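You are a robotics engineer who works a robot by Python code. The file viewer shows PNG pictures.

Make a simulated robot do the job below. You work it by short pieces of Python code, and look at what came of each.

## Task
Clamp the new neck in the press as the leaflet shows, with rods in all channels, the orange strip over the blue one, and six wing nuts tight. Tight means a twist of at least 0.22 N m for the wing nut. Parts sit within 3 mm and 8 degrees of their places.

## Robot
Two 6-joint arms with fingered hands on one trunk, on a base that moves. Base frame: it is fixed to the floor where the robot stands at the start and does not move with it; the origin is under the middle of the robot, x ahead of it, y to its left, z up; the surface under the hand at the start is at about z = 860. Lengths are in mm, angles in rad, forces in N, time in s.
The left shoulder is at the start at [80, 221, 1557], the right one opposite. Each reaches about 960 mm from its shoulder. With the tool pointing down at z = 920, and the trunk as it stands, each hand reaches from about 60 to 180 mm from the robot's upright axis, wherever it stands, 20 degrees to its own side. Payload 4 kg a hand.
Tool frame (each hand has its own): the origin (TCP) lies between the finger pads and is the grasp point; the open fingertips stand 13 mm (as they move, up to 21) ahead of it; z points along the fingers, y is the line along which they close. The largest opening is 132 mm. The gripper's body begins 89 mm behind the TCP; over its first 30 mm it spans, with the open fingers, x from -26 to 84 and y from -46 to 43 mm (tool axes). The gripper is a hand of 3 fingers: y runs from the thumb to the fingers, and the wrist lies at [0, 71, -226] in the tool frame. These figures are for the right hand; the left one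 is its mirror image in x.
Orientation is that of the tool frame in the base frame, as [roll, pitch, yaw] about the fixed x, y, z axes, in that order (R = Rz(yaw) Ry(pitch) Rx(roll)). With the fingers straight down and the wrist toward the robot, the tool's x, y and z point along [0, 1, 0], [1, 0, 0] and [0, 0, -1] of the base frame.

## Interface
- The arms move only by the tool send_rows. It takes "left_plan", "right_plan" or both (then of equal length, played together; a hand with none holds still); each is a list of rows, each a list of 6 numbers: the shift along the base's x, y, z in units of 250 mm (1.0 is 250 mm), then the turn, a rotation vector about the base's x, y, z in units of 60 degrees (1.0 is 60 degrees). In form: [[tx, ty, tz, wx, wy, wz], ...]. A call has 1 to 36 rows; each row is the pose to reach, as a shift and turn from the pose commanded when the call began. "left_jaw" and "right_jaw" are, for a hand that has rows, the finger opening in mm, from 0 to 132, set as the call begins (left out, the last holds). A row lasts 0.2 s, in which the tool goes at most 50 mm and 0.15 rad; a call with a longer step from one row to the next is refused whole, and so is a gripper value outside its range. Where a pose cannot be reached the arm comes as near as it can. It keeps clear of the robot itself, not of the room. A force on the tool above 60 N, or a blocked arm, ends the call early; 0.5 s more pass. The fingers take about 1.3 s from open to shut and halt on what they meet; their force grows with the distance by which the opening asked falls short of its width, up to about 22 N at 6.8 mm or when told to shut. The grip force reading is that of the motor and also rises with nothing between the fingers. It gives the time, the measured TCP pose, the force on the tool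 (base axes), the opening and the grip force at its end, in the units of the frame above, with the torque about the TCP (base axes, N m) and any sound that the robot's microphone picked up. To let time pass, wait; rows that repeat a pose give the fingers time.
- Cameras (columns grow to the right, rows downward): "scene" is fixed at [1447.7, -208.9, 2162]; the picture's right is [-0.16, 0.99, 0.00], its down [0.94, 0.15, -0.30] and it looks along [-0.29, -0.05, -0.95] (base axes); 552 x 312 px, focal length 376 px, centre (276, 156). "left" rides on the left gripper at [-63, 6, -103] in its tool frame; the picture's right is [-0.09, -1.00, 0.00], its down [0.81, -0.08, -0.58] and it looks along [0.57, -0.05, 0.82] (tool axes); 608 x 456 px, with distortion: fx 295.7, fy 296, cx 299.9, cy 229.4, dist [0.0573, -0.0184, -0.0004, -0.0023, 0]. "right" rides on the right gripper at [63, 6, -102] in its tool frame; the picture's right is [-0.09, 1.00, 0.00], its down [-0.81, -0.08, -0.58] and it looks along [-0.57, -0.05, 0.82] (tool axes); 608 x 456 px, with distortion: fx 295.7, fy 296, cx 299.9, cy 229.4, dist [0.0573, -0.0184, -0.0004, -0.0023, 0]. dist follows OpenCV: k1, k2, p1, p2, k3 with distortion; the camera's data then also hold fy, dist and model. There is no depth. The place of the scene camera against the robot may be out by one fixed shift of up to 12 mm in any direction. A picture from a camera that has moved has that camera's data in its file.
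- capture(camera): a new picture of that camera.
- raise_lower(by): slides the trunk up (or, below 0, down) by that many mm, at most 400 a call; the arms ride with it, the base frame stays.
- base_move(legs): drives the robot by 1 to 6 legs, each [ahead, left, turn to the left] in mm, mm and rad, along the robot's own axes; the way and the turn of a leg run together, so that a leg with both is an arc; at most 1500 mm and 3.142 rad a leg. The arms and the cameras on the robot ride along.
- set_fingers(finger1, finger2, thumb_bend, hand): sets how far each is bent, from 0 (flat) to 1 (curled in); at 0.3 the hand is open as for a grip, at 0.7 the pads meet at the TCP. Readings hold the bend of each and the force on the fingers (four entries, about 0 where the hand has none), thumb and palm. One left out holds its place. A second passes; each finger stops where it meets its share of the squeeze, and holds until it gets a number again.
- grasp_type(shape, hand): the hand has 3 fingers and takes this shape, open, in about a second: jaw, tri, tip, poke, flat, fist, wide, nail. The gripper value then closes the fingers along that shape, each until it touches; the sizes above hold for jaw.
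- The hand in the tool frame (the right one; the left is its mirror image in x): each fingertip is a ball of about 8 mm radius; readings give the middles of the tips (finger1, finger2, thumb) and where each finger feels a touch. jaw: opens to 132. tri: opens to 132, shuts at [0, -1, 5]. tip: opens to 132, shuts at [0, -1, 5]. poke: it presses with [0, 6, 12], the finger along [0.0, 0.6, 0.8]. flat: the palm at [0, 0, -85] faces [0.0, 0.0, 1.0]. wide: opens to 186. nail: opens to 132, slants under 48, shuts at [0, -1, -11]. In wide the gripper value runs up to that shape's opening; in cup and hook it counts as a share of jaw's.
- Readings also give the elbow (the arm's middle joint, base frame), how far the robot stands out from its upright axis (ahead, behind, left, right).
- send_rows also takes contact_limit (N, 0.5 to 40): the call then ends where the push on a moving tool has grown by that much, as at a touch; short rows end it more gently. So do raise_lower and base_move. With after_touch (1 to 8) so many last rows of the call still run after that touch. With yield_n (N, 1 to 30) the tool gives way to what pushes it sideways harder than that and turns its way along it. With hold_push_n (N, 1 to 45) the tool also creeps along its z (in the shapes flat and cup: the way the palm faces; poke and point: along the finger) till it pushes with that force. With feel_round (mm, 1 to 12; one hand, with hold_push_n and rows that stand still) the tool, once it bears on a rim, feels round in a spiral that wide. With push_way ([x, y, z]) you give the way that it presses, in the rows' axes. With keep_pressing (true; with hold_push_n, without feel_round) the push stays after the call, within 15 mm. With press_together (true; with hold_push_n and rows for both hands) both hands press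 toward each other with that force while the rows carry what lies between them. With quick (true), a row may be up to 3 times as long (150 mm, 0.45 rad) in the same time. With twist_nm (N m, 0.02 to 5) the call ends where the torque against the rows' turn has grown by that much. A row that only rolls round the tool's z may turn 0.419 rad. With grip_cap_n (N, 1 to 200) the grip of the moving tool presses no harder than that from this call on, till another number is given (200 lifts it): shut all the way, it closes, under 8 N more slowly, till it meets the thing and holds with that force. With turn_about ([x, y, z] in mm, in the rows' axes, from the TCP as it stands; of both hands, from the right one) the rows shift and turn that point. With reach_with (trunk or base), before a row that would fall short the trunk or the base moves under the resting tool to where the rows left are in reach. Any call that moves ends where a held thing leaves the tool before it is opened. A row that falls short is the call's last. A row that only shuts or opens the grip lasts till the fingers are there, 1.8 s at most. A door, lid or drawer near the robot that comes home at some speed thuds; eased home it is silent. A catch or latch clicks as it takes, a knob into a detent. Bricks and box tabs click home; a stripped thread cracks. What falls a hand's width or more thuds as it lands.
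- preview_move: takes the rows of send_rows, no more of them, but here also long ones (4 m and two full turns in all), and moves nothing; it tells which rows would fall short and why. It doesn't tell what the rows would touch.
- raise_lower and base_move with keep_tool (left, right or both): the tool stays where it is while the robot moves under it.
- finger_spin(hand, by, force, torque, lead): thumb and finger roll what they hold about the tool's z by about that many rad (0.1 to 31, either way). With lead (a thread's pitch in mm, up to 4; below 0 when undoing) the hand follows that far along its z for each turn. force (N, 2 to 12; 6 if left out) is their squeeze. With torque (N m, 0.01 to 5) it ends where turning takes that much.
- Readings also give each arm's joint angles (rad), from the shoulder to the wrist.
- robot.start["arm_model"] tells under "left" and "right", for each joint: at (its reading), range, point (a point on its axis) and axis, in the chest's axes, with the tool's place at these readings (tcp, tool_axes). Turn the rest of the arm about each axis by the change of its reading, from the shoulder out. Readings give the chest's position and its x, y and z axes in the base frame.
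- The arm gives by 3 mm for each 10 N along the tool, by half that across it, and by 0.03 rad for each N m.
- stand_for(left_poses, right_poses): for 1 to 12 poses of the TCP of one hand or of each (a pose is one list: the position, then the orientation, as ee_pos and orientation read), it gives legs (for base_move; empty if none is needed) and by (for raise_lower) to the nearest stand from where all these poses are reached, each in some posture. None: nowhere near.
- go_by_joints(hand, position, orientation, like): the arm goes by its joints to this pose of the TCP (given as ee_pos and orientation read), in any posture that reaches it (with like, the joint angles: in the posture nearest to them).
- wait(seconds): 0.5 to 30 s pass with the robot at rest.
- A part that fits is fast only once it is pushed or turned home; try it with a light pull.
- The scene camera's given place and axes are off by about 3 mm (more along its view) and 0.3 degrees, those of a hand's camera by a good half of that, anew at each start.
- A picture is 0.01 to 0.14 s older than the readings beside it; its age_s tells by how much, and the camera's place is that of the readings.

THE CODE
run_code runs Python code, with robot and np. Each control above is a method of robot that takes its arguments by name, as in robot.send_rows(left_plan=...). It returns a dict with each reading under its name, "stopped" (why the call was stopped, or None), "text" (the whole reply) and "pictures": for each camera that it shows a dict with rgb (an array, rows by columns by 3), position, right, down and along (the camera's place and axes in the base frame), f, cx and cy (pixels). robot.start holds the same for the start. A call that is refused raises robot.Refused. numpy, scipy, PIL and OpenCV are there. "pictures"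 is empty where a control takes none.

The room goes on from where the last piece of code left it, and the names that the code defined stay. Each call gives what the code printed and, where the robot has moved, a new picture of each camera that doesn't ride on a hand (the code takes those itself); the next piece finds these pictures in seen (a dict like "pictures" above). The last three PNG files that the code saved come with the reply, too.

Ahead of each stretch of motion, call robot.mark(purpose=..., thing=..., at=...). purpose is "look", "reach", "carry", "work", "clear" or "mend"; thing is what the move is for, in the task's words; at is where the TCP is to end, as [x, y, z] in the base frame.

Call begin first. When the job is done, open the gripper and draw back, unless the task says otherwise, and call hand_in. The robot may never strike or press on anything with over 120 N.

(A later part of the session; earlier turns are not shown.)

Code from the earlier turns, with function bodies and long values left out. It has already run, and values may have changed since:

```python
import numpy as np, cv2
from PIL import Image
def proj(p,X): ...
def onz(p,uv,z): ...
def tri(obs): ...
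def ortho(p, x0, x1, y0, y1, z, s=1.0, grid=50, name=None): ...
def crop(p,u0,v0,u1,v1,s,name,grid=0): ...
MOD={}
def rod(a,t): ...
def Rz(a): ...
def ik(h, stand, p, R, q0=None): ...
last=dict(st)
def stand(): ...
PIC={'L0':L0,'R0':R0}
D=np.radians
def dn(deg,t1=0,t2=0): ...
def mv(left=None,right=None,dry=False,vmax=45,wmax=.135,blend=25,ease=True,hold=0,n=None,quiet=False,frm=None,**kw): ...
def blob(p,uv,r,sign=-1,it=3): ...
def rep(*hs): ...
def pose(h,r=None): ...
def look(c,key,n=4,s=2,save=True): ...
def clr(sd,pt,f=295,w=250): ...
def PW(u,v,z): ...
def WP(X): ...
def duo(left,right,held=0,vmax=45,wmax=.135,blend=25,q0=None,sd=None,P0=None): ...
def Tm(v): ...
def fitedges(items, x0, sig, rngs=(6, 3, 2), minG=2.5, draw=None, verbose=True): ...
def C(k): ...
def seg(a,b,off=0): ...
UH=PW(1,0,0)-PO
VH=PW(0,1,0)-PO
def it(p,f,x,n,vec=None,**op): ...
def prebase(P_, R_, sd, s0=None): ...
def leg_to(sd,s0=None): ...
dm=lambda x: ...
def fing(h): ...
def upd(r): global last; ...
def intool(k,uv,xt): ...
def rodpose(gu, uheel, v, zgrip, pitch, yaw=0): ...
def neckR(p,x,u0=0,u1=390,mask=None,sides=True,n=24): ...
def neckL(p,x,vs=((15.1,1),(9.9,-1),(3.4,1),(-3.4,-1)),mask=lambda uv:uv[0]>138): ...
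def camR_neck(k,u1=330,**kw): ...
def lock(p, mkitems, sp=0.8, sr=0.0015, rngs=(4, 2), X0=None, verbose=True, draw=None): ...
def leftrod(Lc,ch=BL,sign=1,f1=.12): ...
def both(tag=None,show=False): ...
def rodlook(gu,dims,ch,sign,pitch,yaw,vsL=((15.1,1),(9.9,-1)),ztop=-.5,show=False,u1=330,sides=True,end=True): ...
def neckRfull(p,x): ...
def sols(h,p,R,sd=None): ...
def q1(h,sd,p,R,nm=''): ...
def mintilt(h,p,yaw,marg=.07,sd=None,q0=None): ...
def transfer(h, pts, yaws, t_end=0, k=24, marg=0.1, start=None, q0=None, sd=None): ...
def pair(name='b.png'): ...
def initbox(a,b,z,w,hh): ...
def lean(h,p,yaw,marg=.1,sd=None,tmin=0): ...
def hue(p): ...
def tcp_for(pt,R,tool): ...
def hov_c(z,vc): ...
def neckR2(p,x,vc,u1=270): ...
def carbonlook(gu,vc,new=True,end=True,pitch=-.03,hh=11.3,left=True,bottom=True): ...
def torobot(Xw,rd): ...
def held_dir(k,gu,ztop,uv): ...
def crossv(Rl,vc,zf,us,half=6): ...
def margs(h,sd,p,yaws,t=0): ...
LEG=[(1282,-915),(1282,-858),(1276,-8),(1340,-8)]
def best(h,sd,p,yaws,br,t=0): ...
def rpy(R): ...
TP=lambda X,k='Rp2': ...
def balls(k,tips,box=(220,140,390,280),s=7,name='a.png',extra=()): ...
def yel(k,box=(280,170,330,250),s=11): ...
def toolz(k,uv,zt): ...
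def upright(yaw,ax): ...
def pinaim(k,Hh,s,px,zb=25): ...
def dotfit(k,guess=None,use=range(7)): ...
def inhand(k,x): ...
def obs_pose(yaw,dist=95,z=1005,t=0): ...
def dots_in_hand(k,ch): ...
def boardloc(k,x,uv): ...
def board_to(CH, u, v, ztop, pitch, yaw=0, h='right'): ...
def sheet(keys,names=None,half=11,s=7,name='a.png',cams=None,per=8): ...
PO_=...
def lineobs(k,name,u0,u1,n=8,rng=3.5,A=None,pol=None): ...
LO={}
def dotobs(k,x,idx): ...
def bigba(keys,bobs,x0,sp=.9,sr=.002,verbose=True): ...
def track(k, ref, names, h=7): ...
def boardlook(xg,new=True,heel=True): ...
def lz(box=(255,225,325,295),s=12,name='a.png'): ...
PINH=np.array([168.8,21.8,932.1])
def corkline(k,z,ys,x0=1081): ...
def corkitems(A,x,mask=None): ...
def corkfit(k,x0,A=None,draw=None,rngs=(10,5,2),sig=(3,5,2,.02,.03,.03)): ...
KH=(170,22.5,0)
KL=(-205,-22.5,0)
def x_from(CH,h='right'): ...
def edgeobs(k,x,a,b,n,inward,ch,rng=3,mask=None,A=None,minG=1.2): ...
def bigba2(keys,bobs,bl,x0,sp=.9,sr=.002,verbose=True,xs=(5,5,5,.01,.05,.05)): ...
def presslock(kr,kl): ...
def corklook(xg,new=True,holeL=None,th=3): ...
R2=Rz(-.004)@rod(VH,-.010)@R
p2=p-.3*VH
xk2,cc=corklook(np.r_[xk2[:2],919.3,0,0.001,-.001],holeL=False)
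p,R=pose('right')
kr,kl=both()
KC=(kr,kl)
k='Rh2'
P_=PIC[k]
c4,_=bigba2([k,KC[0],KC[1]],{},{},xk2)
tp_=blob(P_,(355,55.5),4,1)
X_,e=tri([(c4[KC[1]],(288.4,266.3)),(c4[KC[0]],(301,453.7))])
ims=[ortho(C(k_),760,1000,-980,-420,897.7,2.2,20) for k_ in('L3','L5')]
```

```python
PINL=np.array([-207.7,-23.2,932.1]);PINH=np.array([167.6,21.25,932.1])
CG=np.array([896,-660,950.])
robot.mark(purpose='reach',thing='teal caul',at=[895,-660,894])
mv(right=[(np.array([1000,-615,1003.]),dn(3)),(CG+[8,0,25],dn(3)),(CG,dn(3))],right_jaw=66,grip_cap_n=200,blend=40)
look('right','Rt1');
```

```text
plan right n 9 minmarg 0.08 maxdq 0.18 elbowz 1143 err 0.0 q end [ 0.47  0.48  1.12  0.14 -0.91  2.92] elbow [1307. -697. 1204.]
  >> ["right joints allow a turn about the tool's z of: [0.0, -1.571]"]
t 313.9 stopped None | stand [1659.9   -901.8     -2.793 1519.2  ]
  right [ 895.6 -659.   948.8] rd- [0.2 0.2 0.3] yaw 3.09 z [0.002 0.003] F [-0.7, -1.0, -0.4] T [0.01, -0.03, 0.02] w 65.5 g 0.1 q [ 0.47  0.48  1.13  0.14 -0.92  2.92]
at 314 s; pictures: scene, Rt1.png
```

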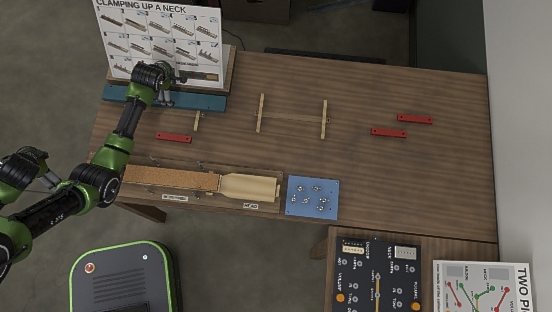

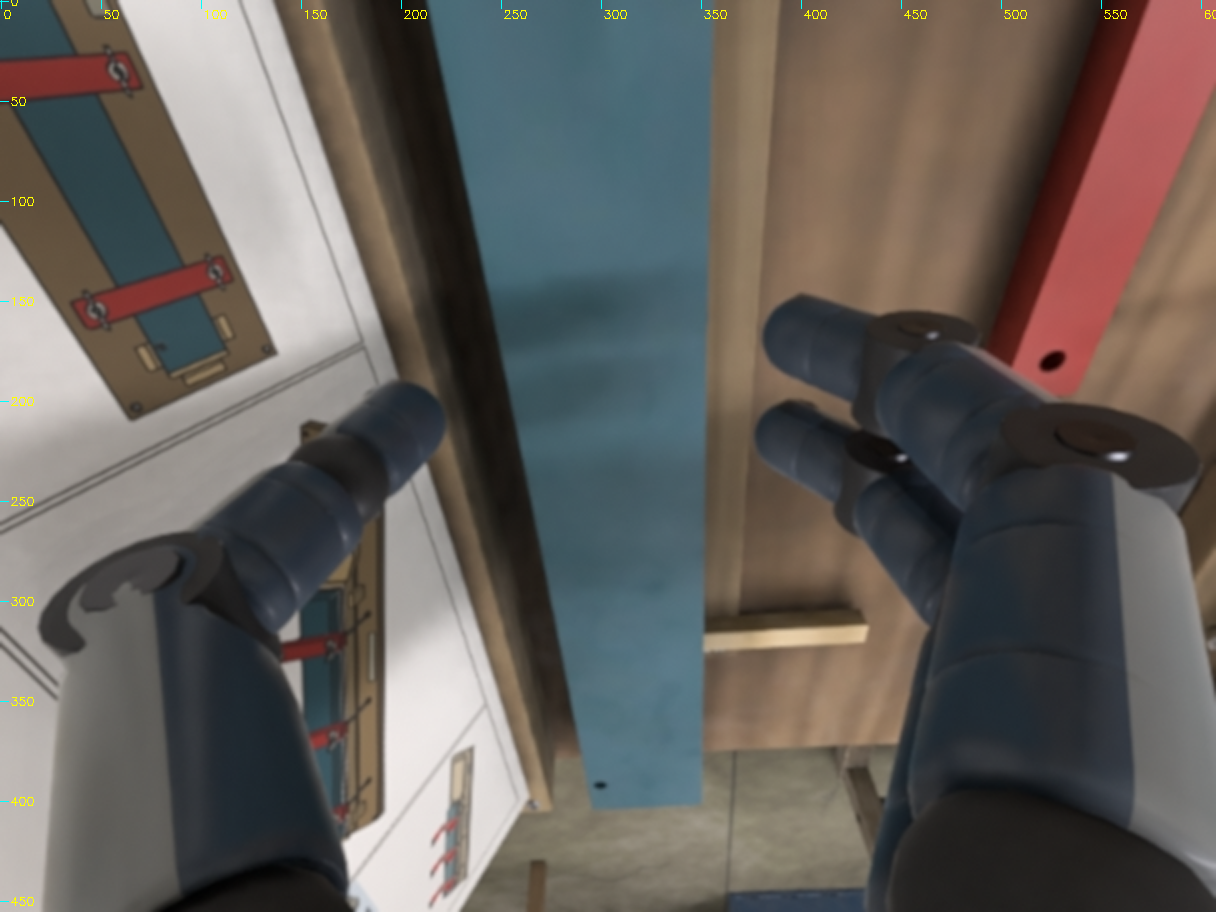

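```python
TCH=(-1,.3,.7)
def slabfit(k,x0,ch,A=None,draw=None,rngs=(10,5,2),sig=(3,5,2,.01,.03,.03),half=29):
    A=A or C(k);mk=lambda uv:not(140<uv[1]<245)
    I=[it(A,seg((-226,s*half,0),(115,s*half,0)),x0,60,-s*VH,ch=ch,mask=mk,minG=1.5) for s in(1,-1)]+[it(A,seg((-230,-24,0),(-230,24,0)),x0,8,UH,ch=ch,minG=1.5)]
    x=fitedges(I,x0,sig,rngs=rngs,draw=draw)
    e,R=PIC[k]['ee'];o=[R.T@(Tm(x)(q)-e) for q in((0,0,0),(1,0,0),(0,1,0))];ax=o[1]-o[0];g=o[0]-ax*o[0][0]/ax[0]
    print('  in hand: centre',o[0].round(2),'axis',ax.round(4),'side',(o[2]-o[0]).round(4),'at x=0',g.round(2));return x,(o[0],ax)
xt0=np.r_[WP(np.array([897.5,-699.5,897.7])),0,0,0]
xt,ch=slabfit('Rt1',xt0,TCH,draw='a.png');A=C('Rt1');print(proj(A,Tm(xt)(KL)),blob(PIC['Rt1'],(300,392.5),3),proj(C('L47'),Tm(xt)(KH)),blob(PIC['L47'],(245,444.5),2.5))
# ledge and leaflet edge, from Rt1 and L3
B=C('L3')
for n_,uv in(('ledge front',(222,165)),('ledge back',(188,165)),('ledge front',(175,40))):
    for z in(866,872,880,892): X_=onz(A,uv,z);print(n_,z,X_.round(1),(WP(X_)-xt[:3]).round(1))
for x_ in(858,848,838):
    d=np.array([x_,-700,897.7])-B['position']
    print('L3',x_,[(z,(B['position']+d*(z-B['position'][2])/d[2]).round(1)[:2].tolist()) for z in(866,872,880,892)])
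```

```text
fit [ -24.2517 -304.9043  896.8246   -0.0022   -0.        0.0001] | res [(0, 46, -0.0), (1, 47, 0.0), (2, 8, -0.0)]
  in hand: centre [-40.36  -0.13  51.87] axis [1.     0.0016 0.0031] side [-0.0016  1.      0.0042] at x=0 [ 0.   -0.06 51.99]
[299.51882752 391.95335042] [299.71995603 392.20876681] [244.06496099 442.79290209] [243.99468066 444.50304401]
ledge front 866 [ 843.9 -672.8  866. ] [ 29.1 -52.5 -30.8]
ledge front 872 [ 845.6 -670.4  872. ] [ 31.5 -50.6 -24.8]
ledge front 880 [ 848.  -667.1  880. ] [ 34.6 -48.1 -16.8]
ledge front 892 [ 851.5 -662.2  892. ] [ 39.4 -44.3  -4.8]
ledge back 866 [ 821.8 -672.2  866. ] [ 30.9 -74.5 -30.8]
ledge back 872 [ 824.3 -669.7  872. ] [ 33.2 -71.9 -24.8]
ledge back 880 [ 827.6 -666.5  880. ] [ 36.3 -68.4 -16.8]
ledge back 892 [ 832.5 -661.6  892. ] [ 40.9 -63.2  -4.8]
ledge front 866 [ 833.3 -604.6  866. ] [ 97.8 -59.4 -30.8]
ledge front 872 [ 835.4 -604.4  872. ] [ 97.9 -57.3 -24.8]
ledge front 880 [ 838.2 -604.1  880. ] [ 98.1 -54.5 -16.8]
ledge front 892 [ 842.4 -603.6  892. ] [ 98.4 -50.3  -4.8]
L3 858 [(866, [847.2, -709.0]), (872, [849.3, -707.3]), (880, [852.0, -705.0]), (892, [856.1, -701.6])]
L3 848 [(866, [836.6, -709.0]), (872, [838.8, -707.3]), (880, [841.6, -705.0]), (892, [846.0, -701.6])]
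L3 838 [(866, [826.0, -709.0]), (872, [828.3, -707.3]), (880, [831.3, -705.0]), (892, [835.8, -701.6])]
at 314 s; pictures: a.png
```

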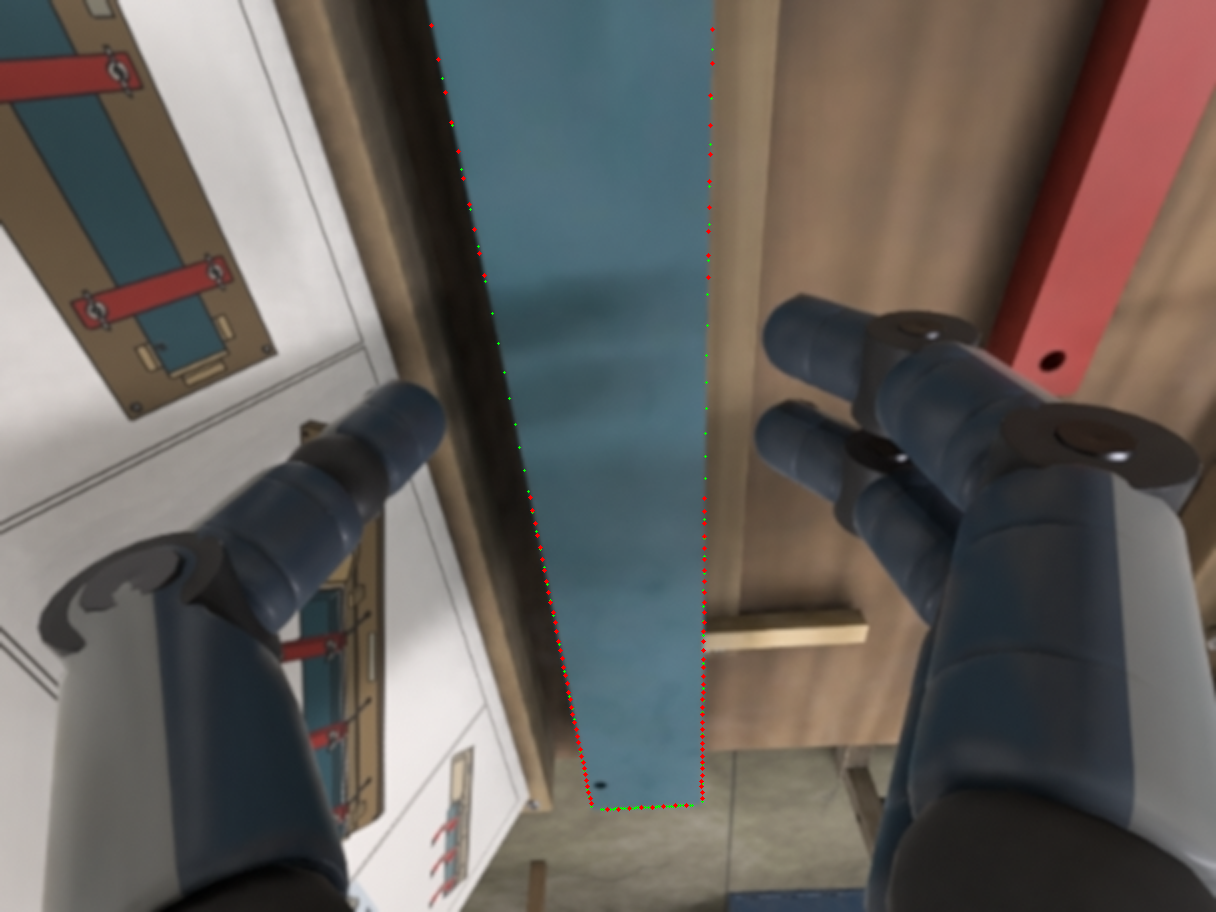

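```python
p,R=pose('right');p2=p+0.6*VH;p2[2]=893.8
r=mv(right=[(p2,R)],n=7,contact_limit=4);fing('right')
if not r['stopped']:
    p,R=pose('right');mv(right=[(p,R)],n=1,hold=3,right_jaw=0,quiet=True);fing('right');rep('right')
look('right','Rt2');
```

```text
plan right n 7 minmarg 0.08 maxdq 0.04 elbowz 1202 err 0.0 q end [ 0.47  0.5   0.91  0.16 -0.74  2.88] elbow [1296. -696. 1209.]
  >> ["right joints allow a turn about the tool's z of: [0.0, -1.047]"]
t 316.6 stopped None | stand [1659.7   -902.8     -2.793 1519.8  ]
  right [ 895.6 -658.9  895.3] rd- [ 0.6  0.1 -0.5] yaw 3.02 z [-0.002  0.003] F [2.7, -0.5, 2.7] T [-0.03, 0.1, 0.05] w 64.0 g 0.1 q [ 0.47  0.51  0.92  0.16 -0.73  2.88]
  tips [[12.3, 41.2, 4.4], [-12.3, 40.6, 4.7], [-0.5, -40.7, 3.5]] ff [0.0, 0.1, 0.0, 0.1, 3.0, 0.1] touch [None, None, [-0.9, -51.7, -0.9]]
  >> ["right joints allow a turn about the tool's z of: [0.0, -1.047]"]
  tips [[11.6, 35.1, 4.7], [-12.2, 35.2, 5.1], [0.5, -33.7, 2.5]] ff [10.5, 10.4, 0.0, 0.0, 21.2, 0.1] touch [[12.0, 30.5, 5.4], [-10.6, 30.0, 4.8], [0.0, -27.7, 3.0]]
t 318.9 stopped None | stand [1660.    -902.2     -2.793 1519.1  ]
  right [ 897.  -659.1  893. ] rd- [-0.1  0.4  0.2] yaw 2.97 z [0.003 0.003] F [-0.8, 0.1, -1.5] T [0.0, -0.03, -0.05] w 53.2 g 21.8 q [ 0.47  0.51  0.92  0.16 -0.74  2.88]
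at 319 s; pictures: scene, Rt2.png
```

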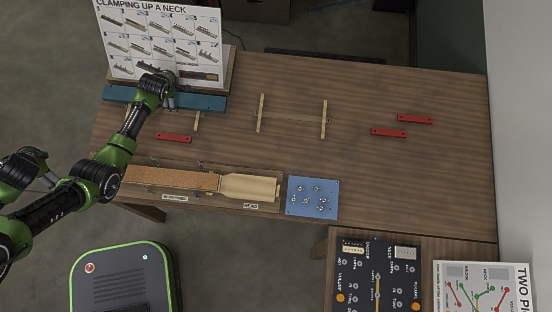

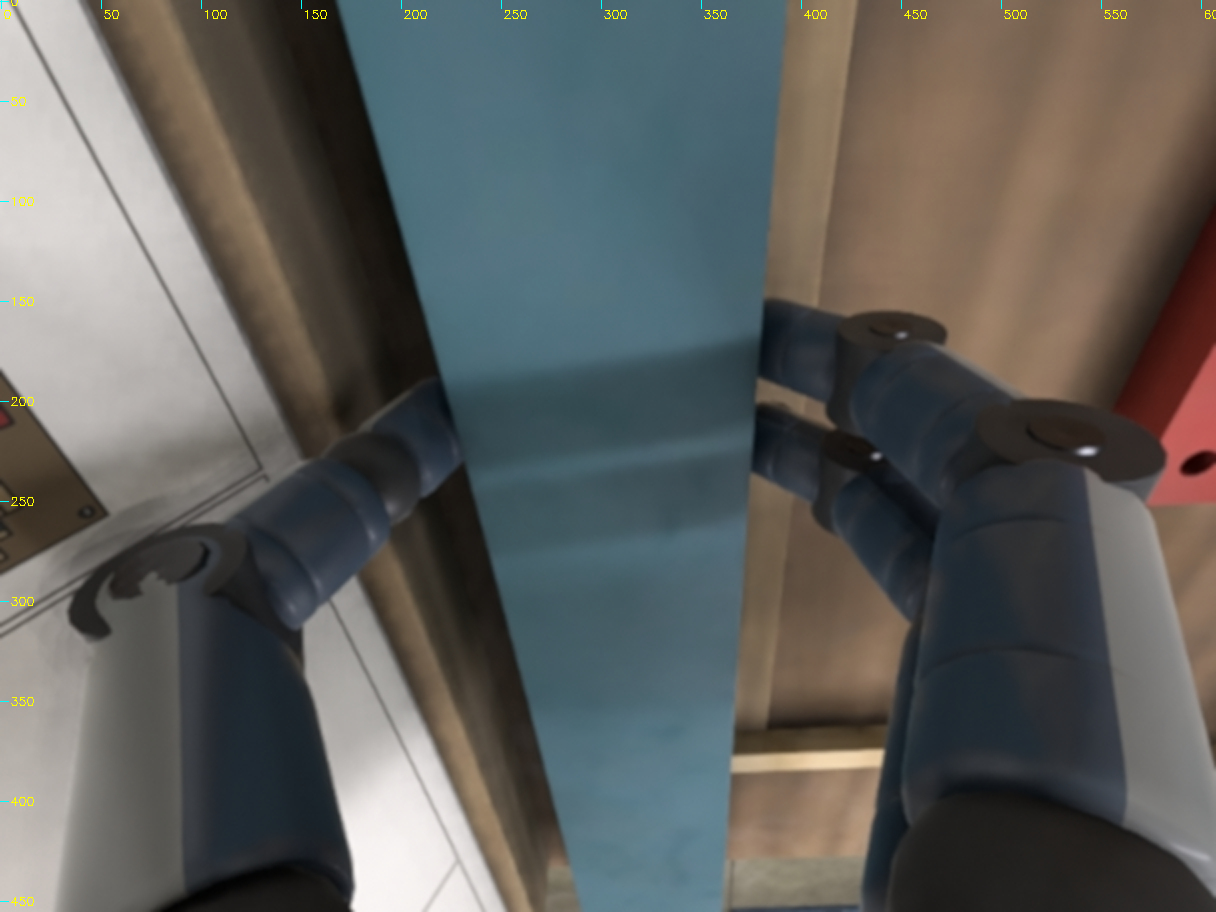

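```python
def slabfit(k,x0,ch,A=None,draw=None,rngs=(10,5,2),sig=(.01,5,2,.01,.03,.03),half=29):
    A=A or C(k);mk=lambda uv:not(140<uv[1]<245)
    I=[it(A,seg((-226,s*half,0),(115,s*half,0)),x0,70,-s*VH,ch=ch,mask=mk,minG=1.5) for s in(1,-1)]
    x=fitedges(I,x0,sig,rngs=rngs,draw=draw)
    e,R=PIC[k]['ee'];o=[R.T@(Tm(x)(q)-e) for q in((0,0,0),(1,0,0),(0,1,0))];ax=o[1]-o[0];g=o[0]-ax*o[0][0]/ax[0]
    print('  in hand: centre',o[0].round(2),'axis',ax.round(4),'side',(o[2]-o[0]).round(4),'at x=0',g.round(2));return x,(o[0],ax)
xt2,CH=slabfit('Rt2',xt+[0,1,0,0,0,0],TCH)
p,R=pose('right')
robot.mark(purpose='carry',thing='teal caul',at=list(PW(39,0,939)))
mv(right=[(p+[3,0,22],R)],n=6);fing('right')
look('right','Rt3',save=False);xt3,CH=slabfit('Rt3',x_from(CH),TCH,draw='a.png')
```

```text
fit [ -24.2517 -302.9751  896.965    -0.0022    0.        0.0055] | res [(0, 51, -0.0), (1, 51, -0.0)]
  in hand: centre [-40.07   0.61  -4.1 ] axis [1.     0.0049 0.0031] side [-0.005  1.     0.005] at x=0 [ 0.    0.8  -3.98]
  plan right n 6 minmarg 0.10 maxdq 0.02 elbowz 1202 err 0.0 q end [ 0.47  0.47  1.03  0.15 -0.82  2.9 ] elbow [1306. -697. 1202.]
  >> ["right joints allow a turn about the tool's z of: [0.0, -1.222]"]
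t 320.5 stopped None | stand [1659.9   -902.2     -2.793 1519.1  ]
  right [ 899.7 -659.5  915.6] rd- [-1.  -0.1  1. ] yaw 3.02 z [0.005 0.001] F [-0.4, 0.0, -4.0] T [0.12, 0.0, -0.03] w 53.4 g 21.9 q [ 0.47  0.48  1.03  0.15 -0.82  2.9 ]
  tips [[11.6, 35.1, 4.7], [-12.2, 35.2, 5.1], [0.5, -33.7, 2.5]] ff [10.7, 10.1, 0.0, 0.0, 20.9, 0.1] touch [[12.5, 29.2, 5.0], [-10.6, 30.0, 4.8], [-0.5, -27.7, 2.8]]
  fit [ -24.8173 -300.3713  914.2263    0.0002    0.1233    0.0067] | res [(0, 59, -0.0), (1, 59, 0.0)]
  in hand: centre [-40.08   0.5    1.38] axis [ 0.9925  0.0075 -0.1223] side [-0.007   1.      0.0047] at x=0 [ 0.    0.8  -3.56]
at 320 s; pictures: scene, a.png
```

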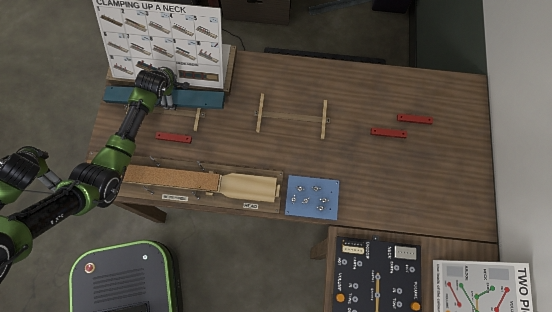

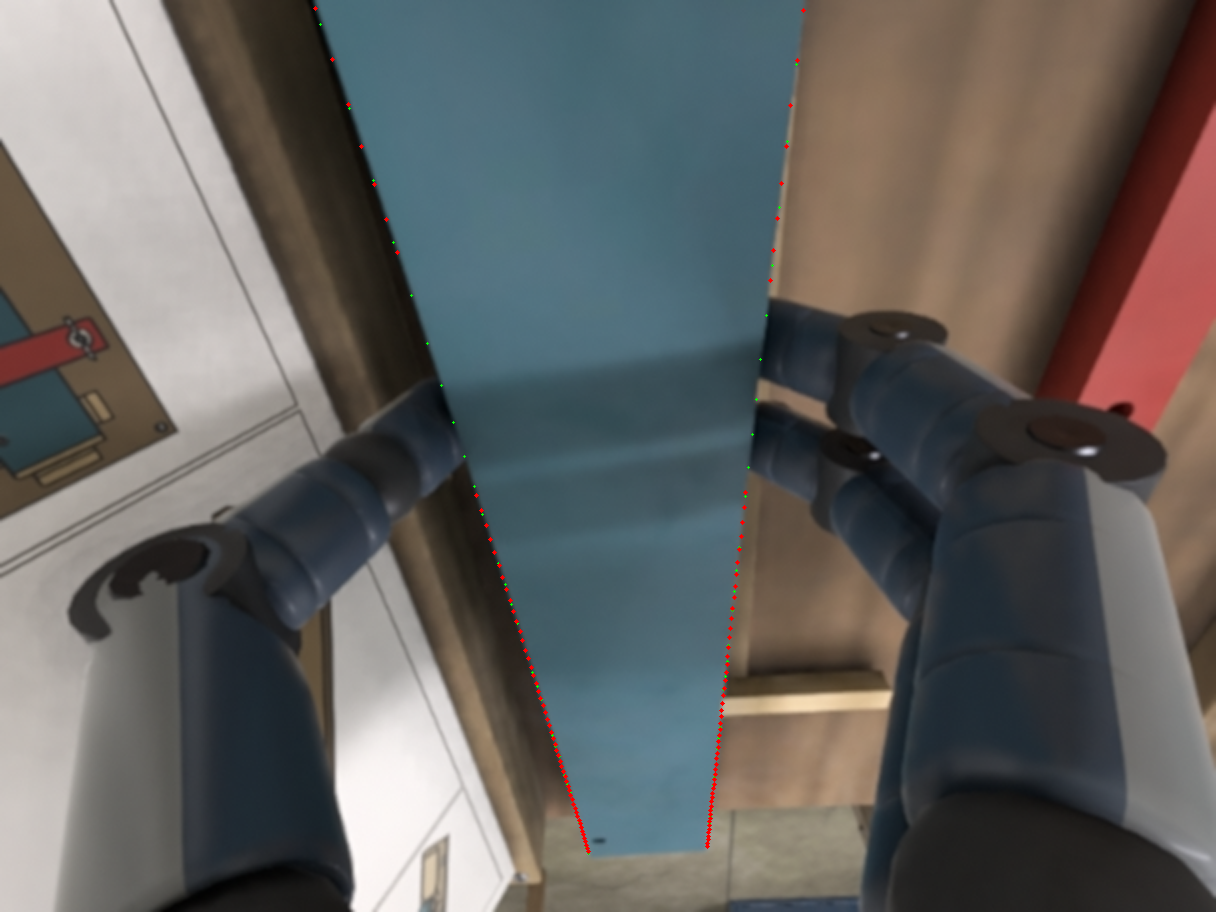

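```python
sd=stand()
cl=lambda u,v,z:PW(xt[0]+u,xt[1]+v,z)
for dz in(0,-60,-80,-100,-120):
    s_=(sd[0],sd[1],sd[2],sd[3]+dz);print(dz)
    q1('left',s_,cl(-195,13,894),dn(3),'L caul');q1('left',s_,cl(-195,13,960),dn(3),'L above');q1('right',s_,cl(40,13,894),dn(3),'R caul');q1('right',s_,PW(40,0,1015),dn(3),'R press hi');q1('left',s_,PW(-195,0,1015),dn(3),'L press hi')
```

```text
0
   L caul NONE
   L above NONE
   R caul [ 0.47  0.46  0.99  0.17 -0.77  2.89] marg 0.12 elbow [1311. -697. 1199.]
   R press hi [ 0.77 -0.29  2.24  0.31 -1.32  2.69] marg 0.31 elbow [1572. -750. 1148.]
   L press hi [-1.    0.27  1.62 -0.44 -1.35 -2.46] marg 0.54 elbow [ 1550. -1053.  1168.]
-60
   L caul NONE
   L above NONE
   R caul [ 0.47  0.43  1.21  0.14 -0.96  2.92] marg 0.08 elbow [1320. -698. 1133.]
   R press hi [ 0.77 -0.22  2.37  0.3  -1.51  2.75] marg 0.19 elbow [1550. -740. 1085.]
   L press hi [-1.    0.32  1.74 -0.43 -1.49 -2.53] marg 0.47 elbow [ 1537. -1044.  1115.]
-80
   L caul NONE
   L above NONE
   R caul [ 0.47  0.43  1.27  0.13 -1.01  2.93] marg 0.07 elbow [1321. -698. 1113.]
   R press hi [ 0.77 -0.19  2.41  0.3  -1.58  2.77] marg 0.16 elbow [1539. -735. 1063.]
   L press hi [-1.    0.34  1.77 -0.43 -1.54 -2.55] marg 0.45 elbow [ 1531. -1039.  1098.]
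-100
   L caul NONE
   L above NONE
   R caul [ 0.47  0.43  1.33  0.13 -1.07  2.94] marg 0.06 elbow [1320. -698. 1094.]
   R press hi [ 0.77 -0.15  2.45  0.3  -1.65  2.79] marg 0.12 elbow [1527. -730. 1043.]
   L press hi [-1.    0.36  1.8  -0.43 -1.59 -2.58] marg 0.42 elbow [ 1525. -1035.  1082.]
-120
   L caul NONE
   L above NONE
   R caul [ 0.47  0.44  1.38  0.13 -1.12  2.95] marg 0.05 elbow [1318. -698. 1075.]
   R press hi [ 0.77 -0.11  2.48  0.3  -1.72  2.82] marg 0.09 elbow [1512. -723. 1022.]
   L press hi [-1.    0.39  1.82 -0.43 -1.64 -2.6 ] marg 0.37 elbow [ 1518. -1029.  1066.]
at 320 s; pictures: none, as the robot has not moved
```

```python
print([ (k,last[k]) for k in last if 'stands' in k])
A=C('L47');print(onz(A,(289,42),0).round(),onz(A,(299,57),0).round(),onz(A,(282,52),0).round())
def bestL(sd,p,y=3):
    d=np.array(p)[:2]+71*np.array([np.cos(D(y)),np.sin(D(y))])-(np.array(sd[:2])+Rz(sd[2])[:2,:2]@MOD['left']['pt'][0][:2])
    a=(np.arctan2(d[1],d[0])-sd[2]+np.pi)%(2*np.pi)-np.pi
    o=ik('left',sd,p,dn(y),np.array([a*MOD['left']['ax'][0][2],.3,1.3,-.4,-1.2,-2.4]))[0]
    return round(o['marg'],2) if o['ep']<1 and o['er']<.005 else -1
res=[]
for hd in(160,170,180,190):
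  for bx in(1570,1600,1630):
    for by in(-940,-970,-1000,-1030):
      for z in(1519,1470):
        s_=(bx,by,D(hd),z);c_l=min(clr(s_,l) for l in LEG)
        if c_l<20:continue
        r=[bestL(s_,cl(-195,13,894)),best('right',s_,cl(40,13,894),(3,),1)[0],best('right',s_,PW(40,0,1015),(3,),1)[0],bestL(s_,PW(-195,0,1015)),bestL(s_,PW(-195,0,938))]
        res.append((float(min(r)),hd,bx,by,z,round(c_l),[float(a) for a in r]))
res.sort(key=lambda a:-a[0])
for r in res[:12]:print(r)
```

```text
[('stands out', [708.0, 290.0, 318.0, 577.0])]
[1276. -913.    0.] [1226. -912.    0.] [1270. -879.    0.]
(0.34, 170, 1630, -1030, 1470, 68, [0.42, 0.34, 0.34, 0.35, 0.52])
(0.3, 170, 1600, -1000, 1519, 33, [0.58, 0.3, 0.36, 0.42, 0.6])
(0.28, 170, 1600, -1030, 1519, 38, [0.28, 0.34, 0.43, 0.42, 0.59])
(0.28, 170, 1600, -1030, 1470, 38, [0.73, 0.28, 0.38, 0.31, 0.48])
(0.24, 170, 1630, -1000, 1470, 62, [0.64, 0.24, 0.28, 0.35, 0.53])
(0.22, 180, 1600, -1000, 1470, 23, [0.44, 0.22, 0.31, 0.36, 0.53])
(0.2, 170, 1600, -970, 1519, 28, [0.68, 0.2, 0.29, 0.43, 0.61])
(0.2, 170, 1600, -1000, 1470, 33, [0.65, 0.2, 0.31, 0.31, 0.49])
(0.18, 160, 1600, -1000, 1470, 33, [0.6, 0.18, 0.27, 0.26, 0.45])
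(0.17, 160, 1600, -970, 1470, 23, [0.53, 0.17, 0.2, 0.28, 0.47])
(0.16, 170, 1630, -970, 1470, 57, [0.59, 0.16, 0.22, 0.35, 0.54])
(0.15, 180, 1600, -970, 1470, 23, [0.64, 0.15, 0.27, 0.36, 0.54])
at 320 s; pictures: none, as the robot has not moved
```

```python
SE=(1600,-1000,D(170),stand()[3]);s0=stand()
print([round(min(clr((s0[0]+t*(SE[0]-s0[0]),s0[1]+t*(SE[1]-s0[1]),D(200-30*t)),l) for l in LEG)) for t in np.linspace(0,1,6)])
p,R=pose('right');pl,Rl=pose('left')
LT=(cl(-195,14,975),dn(3));pp,RR=prebase(*LT,SE);print(pp.round());q1('left',s0,pp,RR,'pre')
WR=[(p+[7,0,-2],R),(np.r_[p[0]+7.5,p[1],894.5],R)];WL=[(pl+[-50,-90,0],dn(42)),(pp,RR)]
duo(WL,WR)
robot.mark(purpose='mend',thing='teal caul',at=list(cl(-195,13,894)))
mv(left=WL,right=WR,left_jaw=68,blend=8);fing('right')
r=upd(robot.base_move(legs=[leg_to(SE)],keep_tool='right'));rep('right','left');print(r['text'].split('\n')[-3:]);fing('right')
kr,kl=both(show=True)
```

```text
[45, 45, 44, 43, 39, 33]
[ 1019. -1148.   975.]
   pre [-0.39  0.59  1.02 -0.45 -1.05 -2.41] marg 0.60 elbow [ 1421. -1126.  1227.]
  arms clearance (95, 0, 'wr', 'up')
  plan left n 9 minmarg 0.33 maxdq 0.16 elbowz 1154 err 0.0 q end [-0.39  0.59  1.02 -0.45 -1.05 -2.41] elbow [ 1421. -1126.  1227.]
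  plan right n 9 minmarg 0.10 maxdq 0.01 elbowz 1199 err 0.0 q end [ 0.47  0.46  0.98  0.16 -0.77  2.89] elbow [1309. -697. 1200.]
  >> ["left joints allow a turn about the tool's z of: [0.349, -0.873]", "right joints allow a turn about the tool's z of: [0.0, -1.222]"]
t 323.2 stopped None | stand [1658.4   -902.9     -2.793 1518.4  ]
  left [ 1018.7 -1148.9   974.5] rd- [ 0.7 -0.7  0.2] yaw 33.08 z [-0.002  0.001] F [0.1, -0.2, 0.4] T [0.03, 0.04, 0.01] w 67.7 g 0.0 q [-0.4   0.58  1.02 -0.45 -1.05 -2.4 ]
  right [ 907.2 -658.7  895.1] rd- [ 0.4 -0.   0.5] yaw 2.94 z [ 0.004 -0.005] F [-0.3, 0.8, -3.2] T [-0.09, -0.06, -0.06] w 52.7 g 22.8 q [ 0.48  0.46  0.99  0.17 -0.77  2.88]
  tips [[11.6, 35.1, 4.7], [-12.2, 35.2, 5.1], [0.5, -33.7, 2.5]] ff [10.2, 10.8, 0.1, 0.0, 21.0, 0.0] touch [[11.7, 30.3, 5.5], [-11.0, 30.2, 5.1], [-0.5, -27.5, 3.1]]
t 328.0 stopped None | stand [1600.4   -997.       2.968 1518.7  ]
  right [ 906.3 -658.4  894.9] rd- [ 0.4 -0.4  0.2] yaw 3.05 z [-0.002  0.001] F [-1.5, -0.5, -2.9] T [-0.03, -0.03, -0.14] w 52.7 g 21.9 q [ 0.02  0.75  0.48  0.29 -0.56  2.71]
  left [ 924.2 -891.   975.4] rd- [-0.2 -0.4  0.1] yaw 3.15 z [-0.002  0.002] F [0.4, 0.4, 0.9] T [-0.03, -0.03, -0.05] w 67.7 g 0.0 q [-0.4   0.58  1.03 -0.45 -1.06 -2.4 ]
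['stands out: [821.0, 290.0, 314.0, 306.0]', 'chest position: [1600.4, -997.0, 1518.7]', 'chest axes: [[-0.9849, 0.1729, -0.0039], [-0.1729, -0.9849, 0.0007], [-0.0037, 0.0014, 1.0]]']
  tips [[11.6, 35.1, 4.7], [-12.2, 35.2, 5.1], [0.5, -33.7, 2.5]] ff [10.5, 11.1, 0.1, 0.0, 22.1, 0.1] touch [[12.5, 29.5, 5.6], [-11.0, 29.9, 4.9], [0.3, -28.6, 3.1]]
at 328 s; pictures: scene, R54.png, L54.png
```

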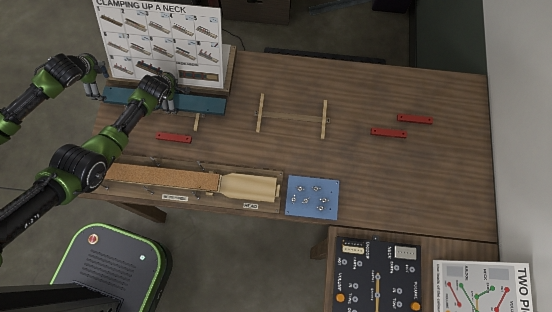

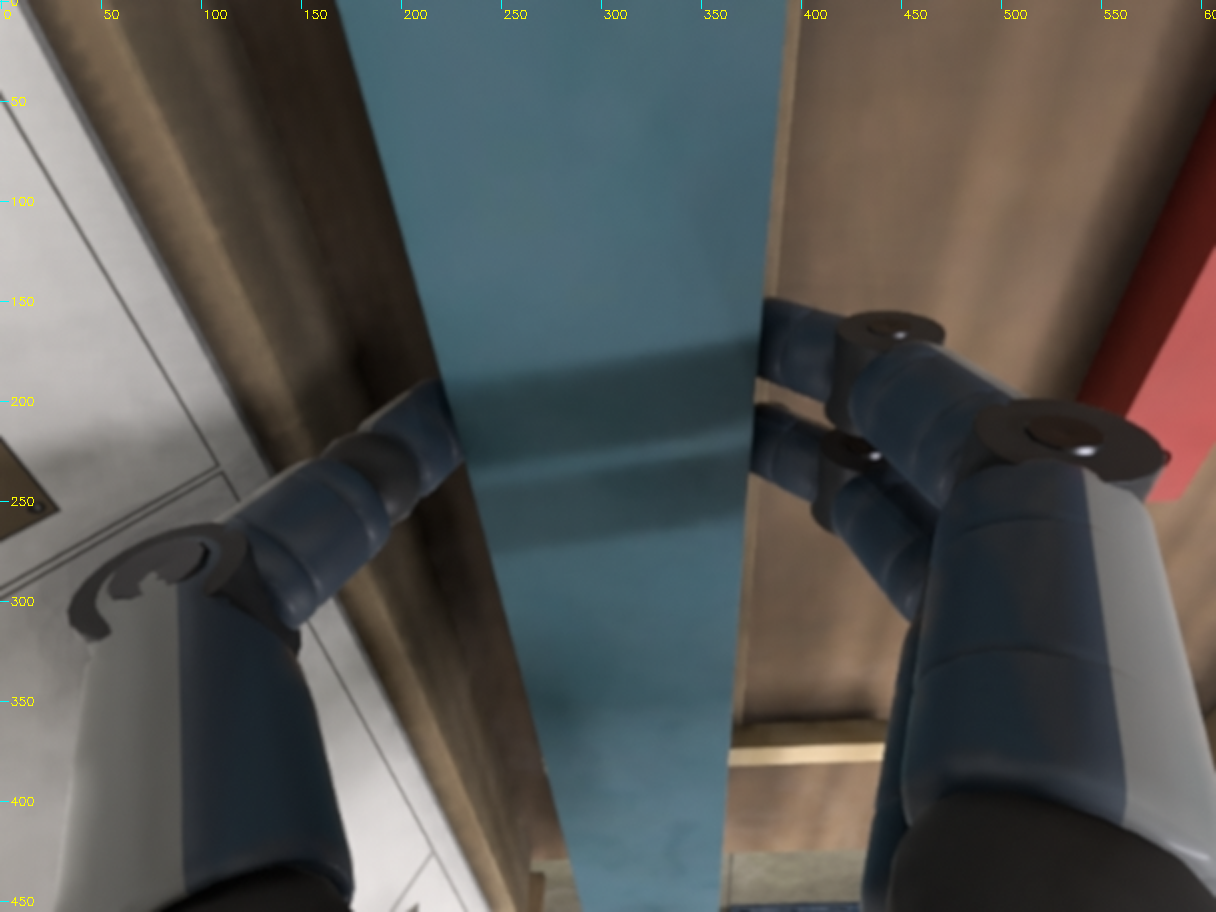

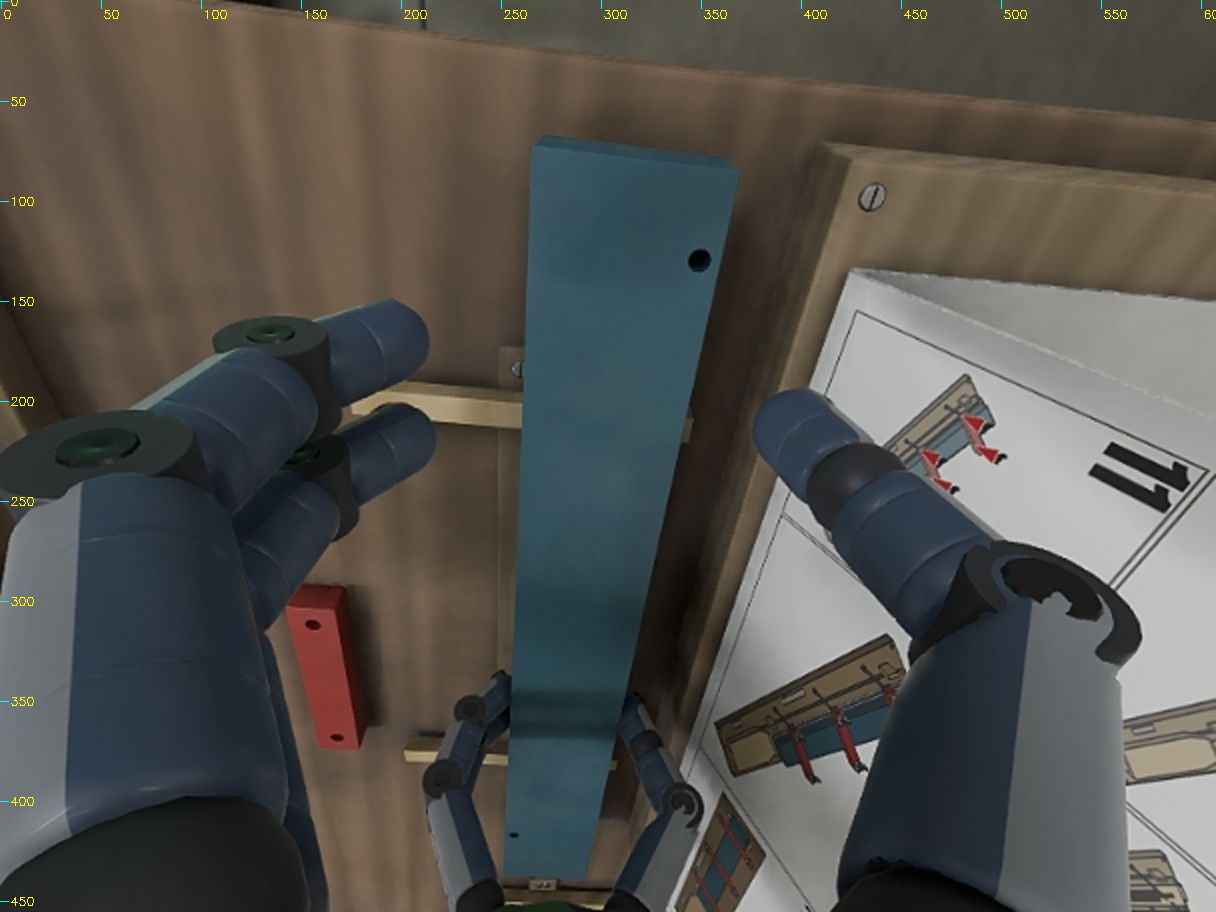

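```python
def caulL(kl,xg,A=None,rng=3):
    A=A or C(kl);e,R=PIC[kl]['ee']
    def mk(uv):return True
    bl=sum([edgeobs(kl,xg,(a,s*29,0),(b,s*29,0),n,(0,-s,0),TCH,rng,None,A) for s in(1,-1) for a,b,n in ((-228,-218,4),(-165,10,24),(75,225,10))],[])
    b=[]
    for q,r_ in((KL,3*296/np.linalg.norm(Tm(xg)(KL)-A['position'])*1.1),(KH,2.3)):
        uv=proj(A,Tm(xg)(q))
        if 5<uv[1]<450:b.append((q,blob(PIC[kl],uv,r_,-1,5)))
    return b,bl
def caulR(kr,xg,A=None,rng=3):
    A=A or C(kr)
    return sum([edgeobs(kr,xg,(a,s*29,0),(b,s*29,0),n,(0,-s,0),TCH,rng,None,A) for s in(1,-1) for a,b,n in ((-160,10,24),(65,108,12))],[])
xg=np.r_[xt[0],xt[1]+12,897.5,0,0,0.004];c={kr:C(kr),kl:C(kl)}
for rng in(9,4,2):
    b,bl=caulL(kl,xg,c[kl],rng);c,xg=bigba2([kr,kl],{kl:b},{kl:bl,kr:caulR(kr,xg,c[kr],rng)},xg)
print(xg.round(4),b,[proj(c[kl],Tm(xg)(q)) for q in(KL,KH)]);print((c[kl]['position']-C(kl)['position']).round(2),(c[kr]['position']-C(kr)['position']).round(2))
print('right grip at',(WP(pose('right')[0])-xg[:3]).round(1))
```

```text
{('R54', 'e'): 0.18, ('L54', 'b'): 0.36, ('L54', 'e'): 0.13}
{('R54', 'e'): 0.19, ('L54', 'b'): 0.33, ('L54', 'e'): 0.12}
{('R54', 'e'): 0.19, ('L54', 'b'): 0.33, ('L54', 'e'): 0.13}
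[ -25.0909 -294.2615  898.6009   -0.0013    0.0085    0.0064] [((-205, -22.5, 0), array([349.2242858 , 129.71450816])), ((170, 22.5, 0), array([256.61783028, 417.32904769]))] [array([349.23409875, 129.71860811]), array([256.78273282, 417.32946882])]
[ 0.29  0.02 -0.6 ] [-0.29 -0.02  0.6 ]
right grip at [41.2 -0.  -3.7]
at 328 s; pictures: none, as the robot has not moved
```

```python
gl=Tm(xg)((-196,0.3,-3.8))+(C(kl)['position']-c[kl]['position']);Rg=dn(3-np.degrees(xg[5]),0,0);Rg=rod(VH,.006)@Rg
robot.mark(purpose='reach',thing='teal caul',at=list(gl))
r=mv(left=[(gl+[0,0,35],Rg),(gl,Rg)],n=8,contact_limit=4,left_jaw=68);fing('left')
if not r['stopped']:
    mv(left=[pose('left')],n=1,hold=3,left_jaw=0,quiet=True);fing('left');rep('left','right')
kr,kl=both(show=True)
```

```text
plan left n 8 minmarg 0.58 maxdq 0.07 elbowz 1226 err 0.0 q end [-0.38  0.67  0.62 -0.55 -0.76 -2.24] elbow [ 1259. -1061.  1249.]
  >> ["left joints allow a turn about the tool's z of: [0.349, -0.175]"]
t 332.6 stopped None | stand [1600.2   -996.8      2.968 1518.7  ]
  left [ 916.9 -894.1  894.1] rd- [-0.1 -0.7 -0.7] yaw 2.71 z [-0.     0.008] F [-0.5, 0.1, -0.2] T [0.04, 0.0, -0.03] w 67.7 g 0.0 q [-0.38  0.68  0.62 -0.55 -0.76 -2.24]
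  tips [[-12.3, 41.8, 4.6], [11.8, 42.4, 5.0], [0.3, -43.5, 3.5]] ff [0.0, 0.1, 0.0, 0.1, 0.0, 0.0] touch None
  >> ["left joints allow a turn about the tool's z of: [0.349, -0.175]"]
  tips [[-12.3, 33.9, 5.2], [11.7, 33.5, 5.2], [0.1, -34.5, 2.6]] ff [11.1, 10.9, 0.0, 0.0, 22.1, 0.0] touch [[-11.2, 28.6, 4.5], [11.0, 28.9, 4.1], [0.2, -29.0, 3.4]]
t 334.1 stopped None | stand [1600.    -996.8      2.968 1518.7  ]
  left [ 918.  -894.8  893.9] rd- [-0.2 -1.   0.8] yaw 2.76 z [0.002 0.008] F [0.0, 1.0, -0.2] T [0.02, -0.02, 0.08] w 52.6 g 22.0 q [-0.38  0.68  0.62 -0.55 -0.77 -2.24]
  right [ 906.3 -658.6  894.2] rd- [ 0.2 -0.5  0.4] yaw 3.11 z [-0.001  0.002] F [-1.0, 0.1, -3.8] T [-0.05, 0.0, -0.01] w 53.0 g 21.6 q [ 0.02  0.75  0.48  0.29 -0.56  2.7 ]
at 334 s; pictures: scene, R55.png, L55.png
```

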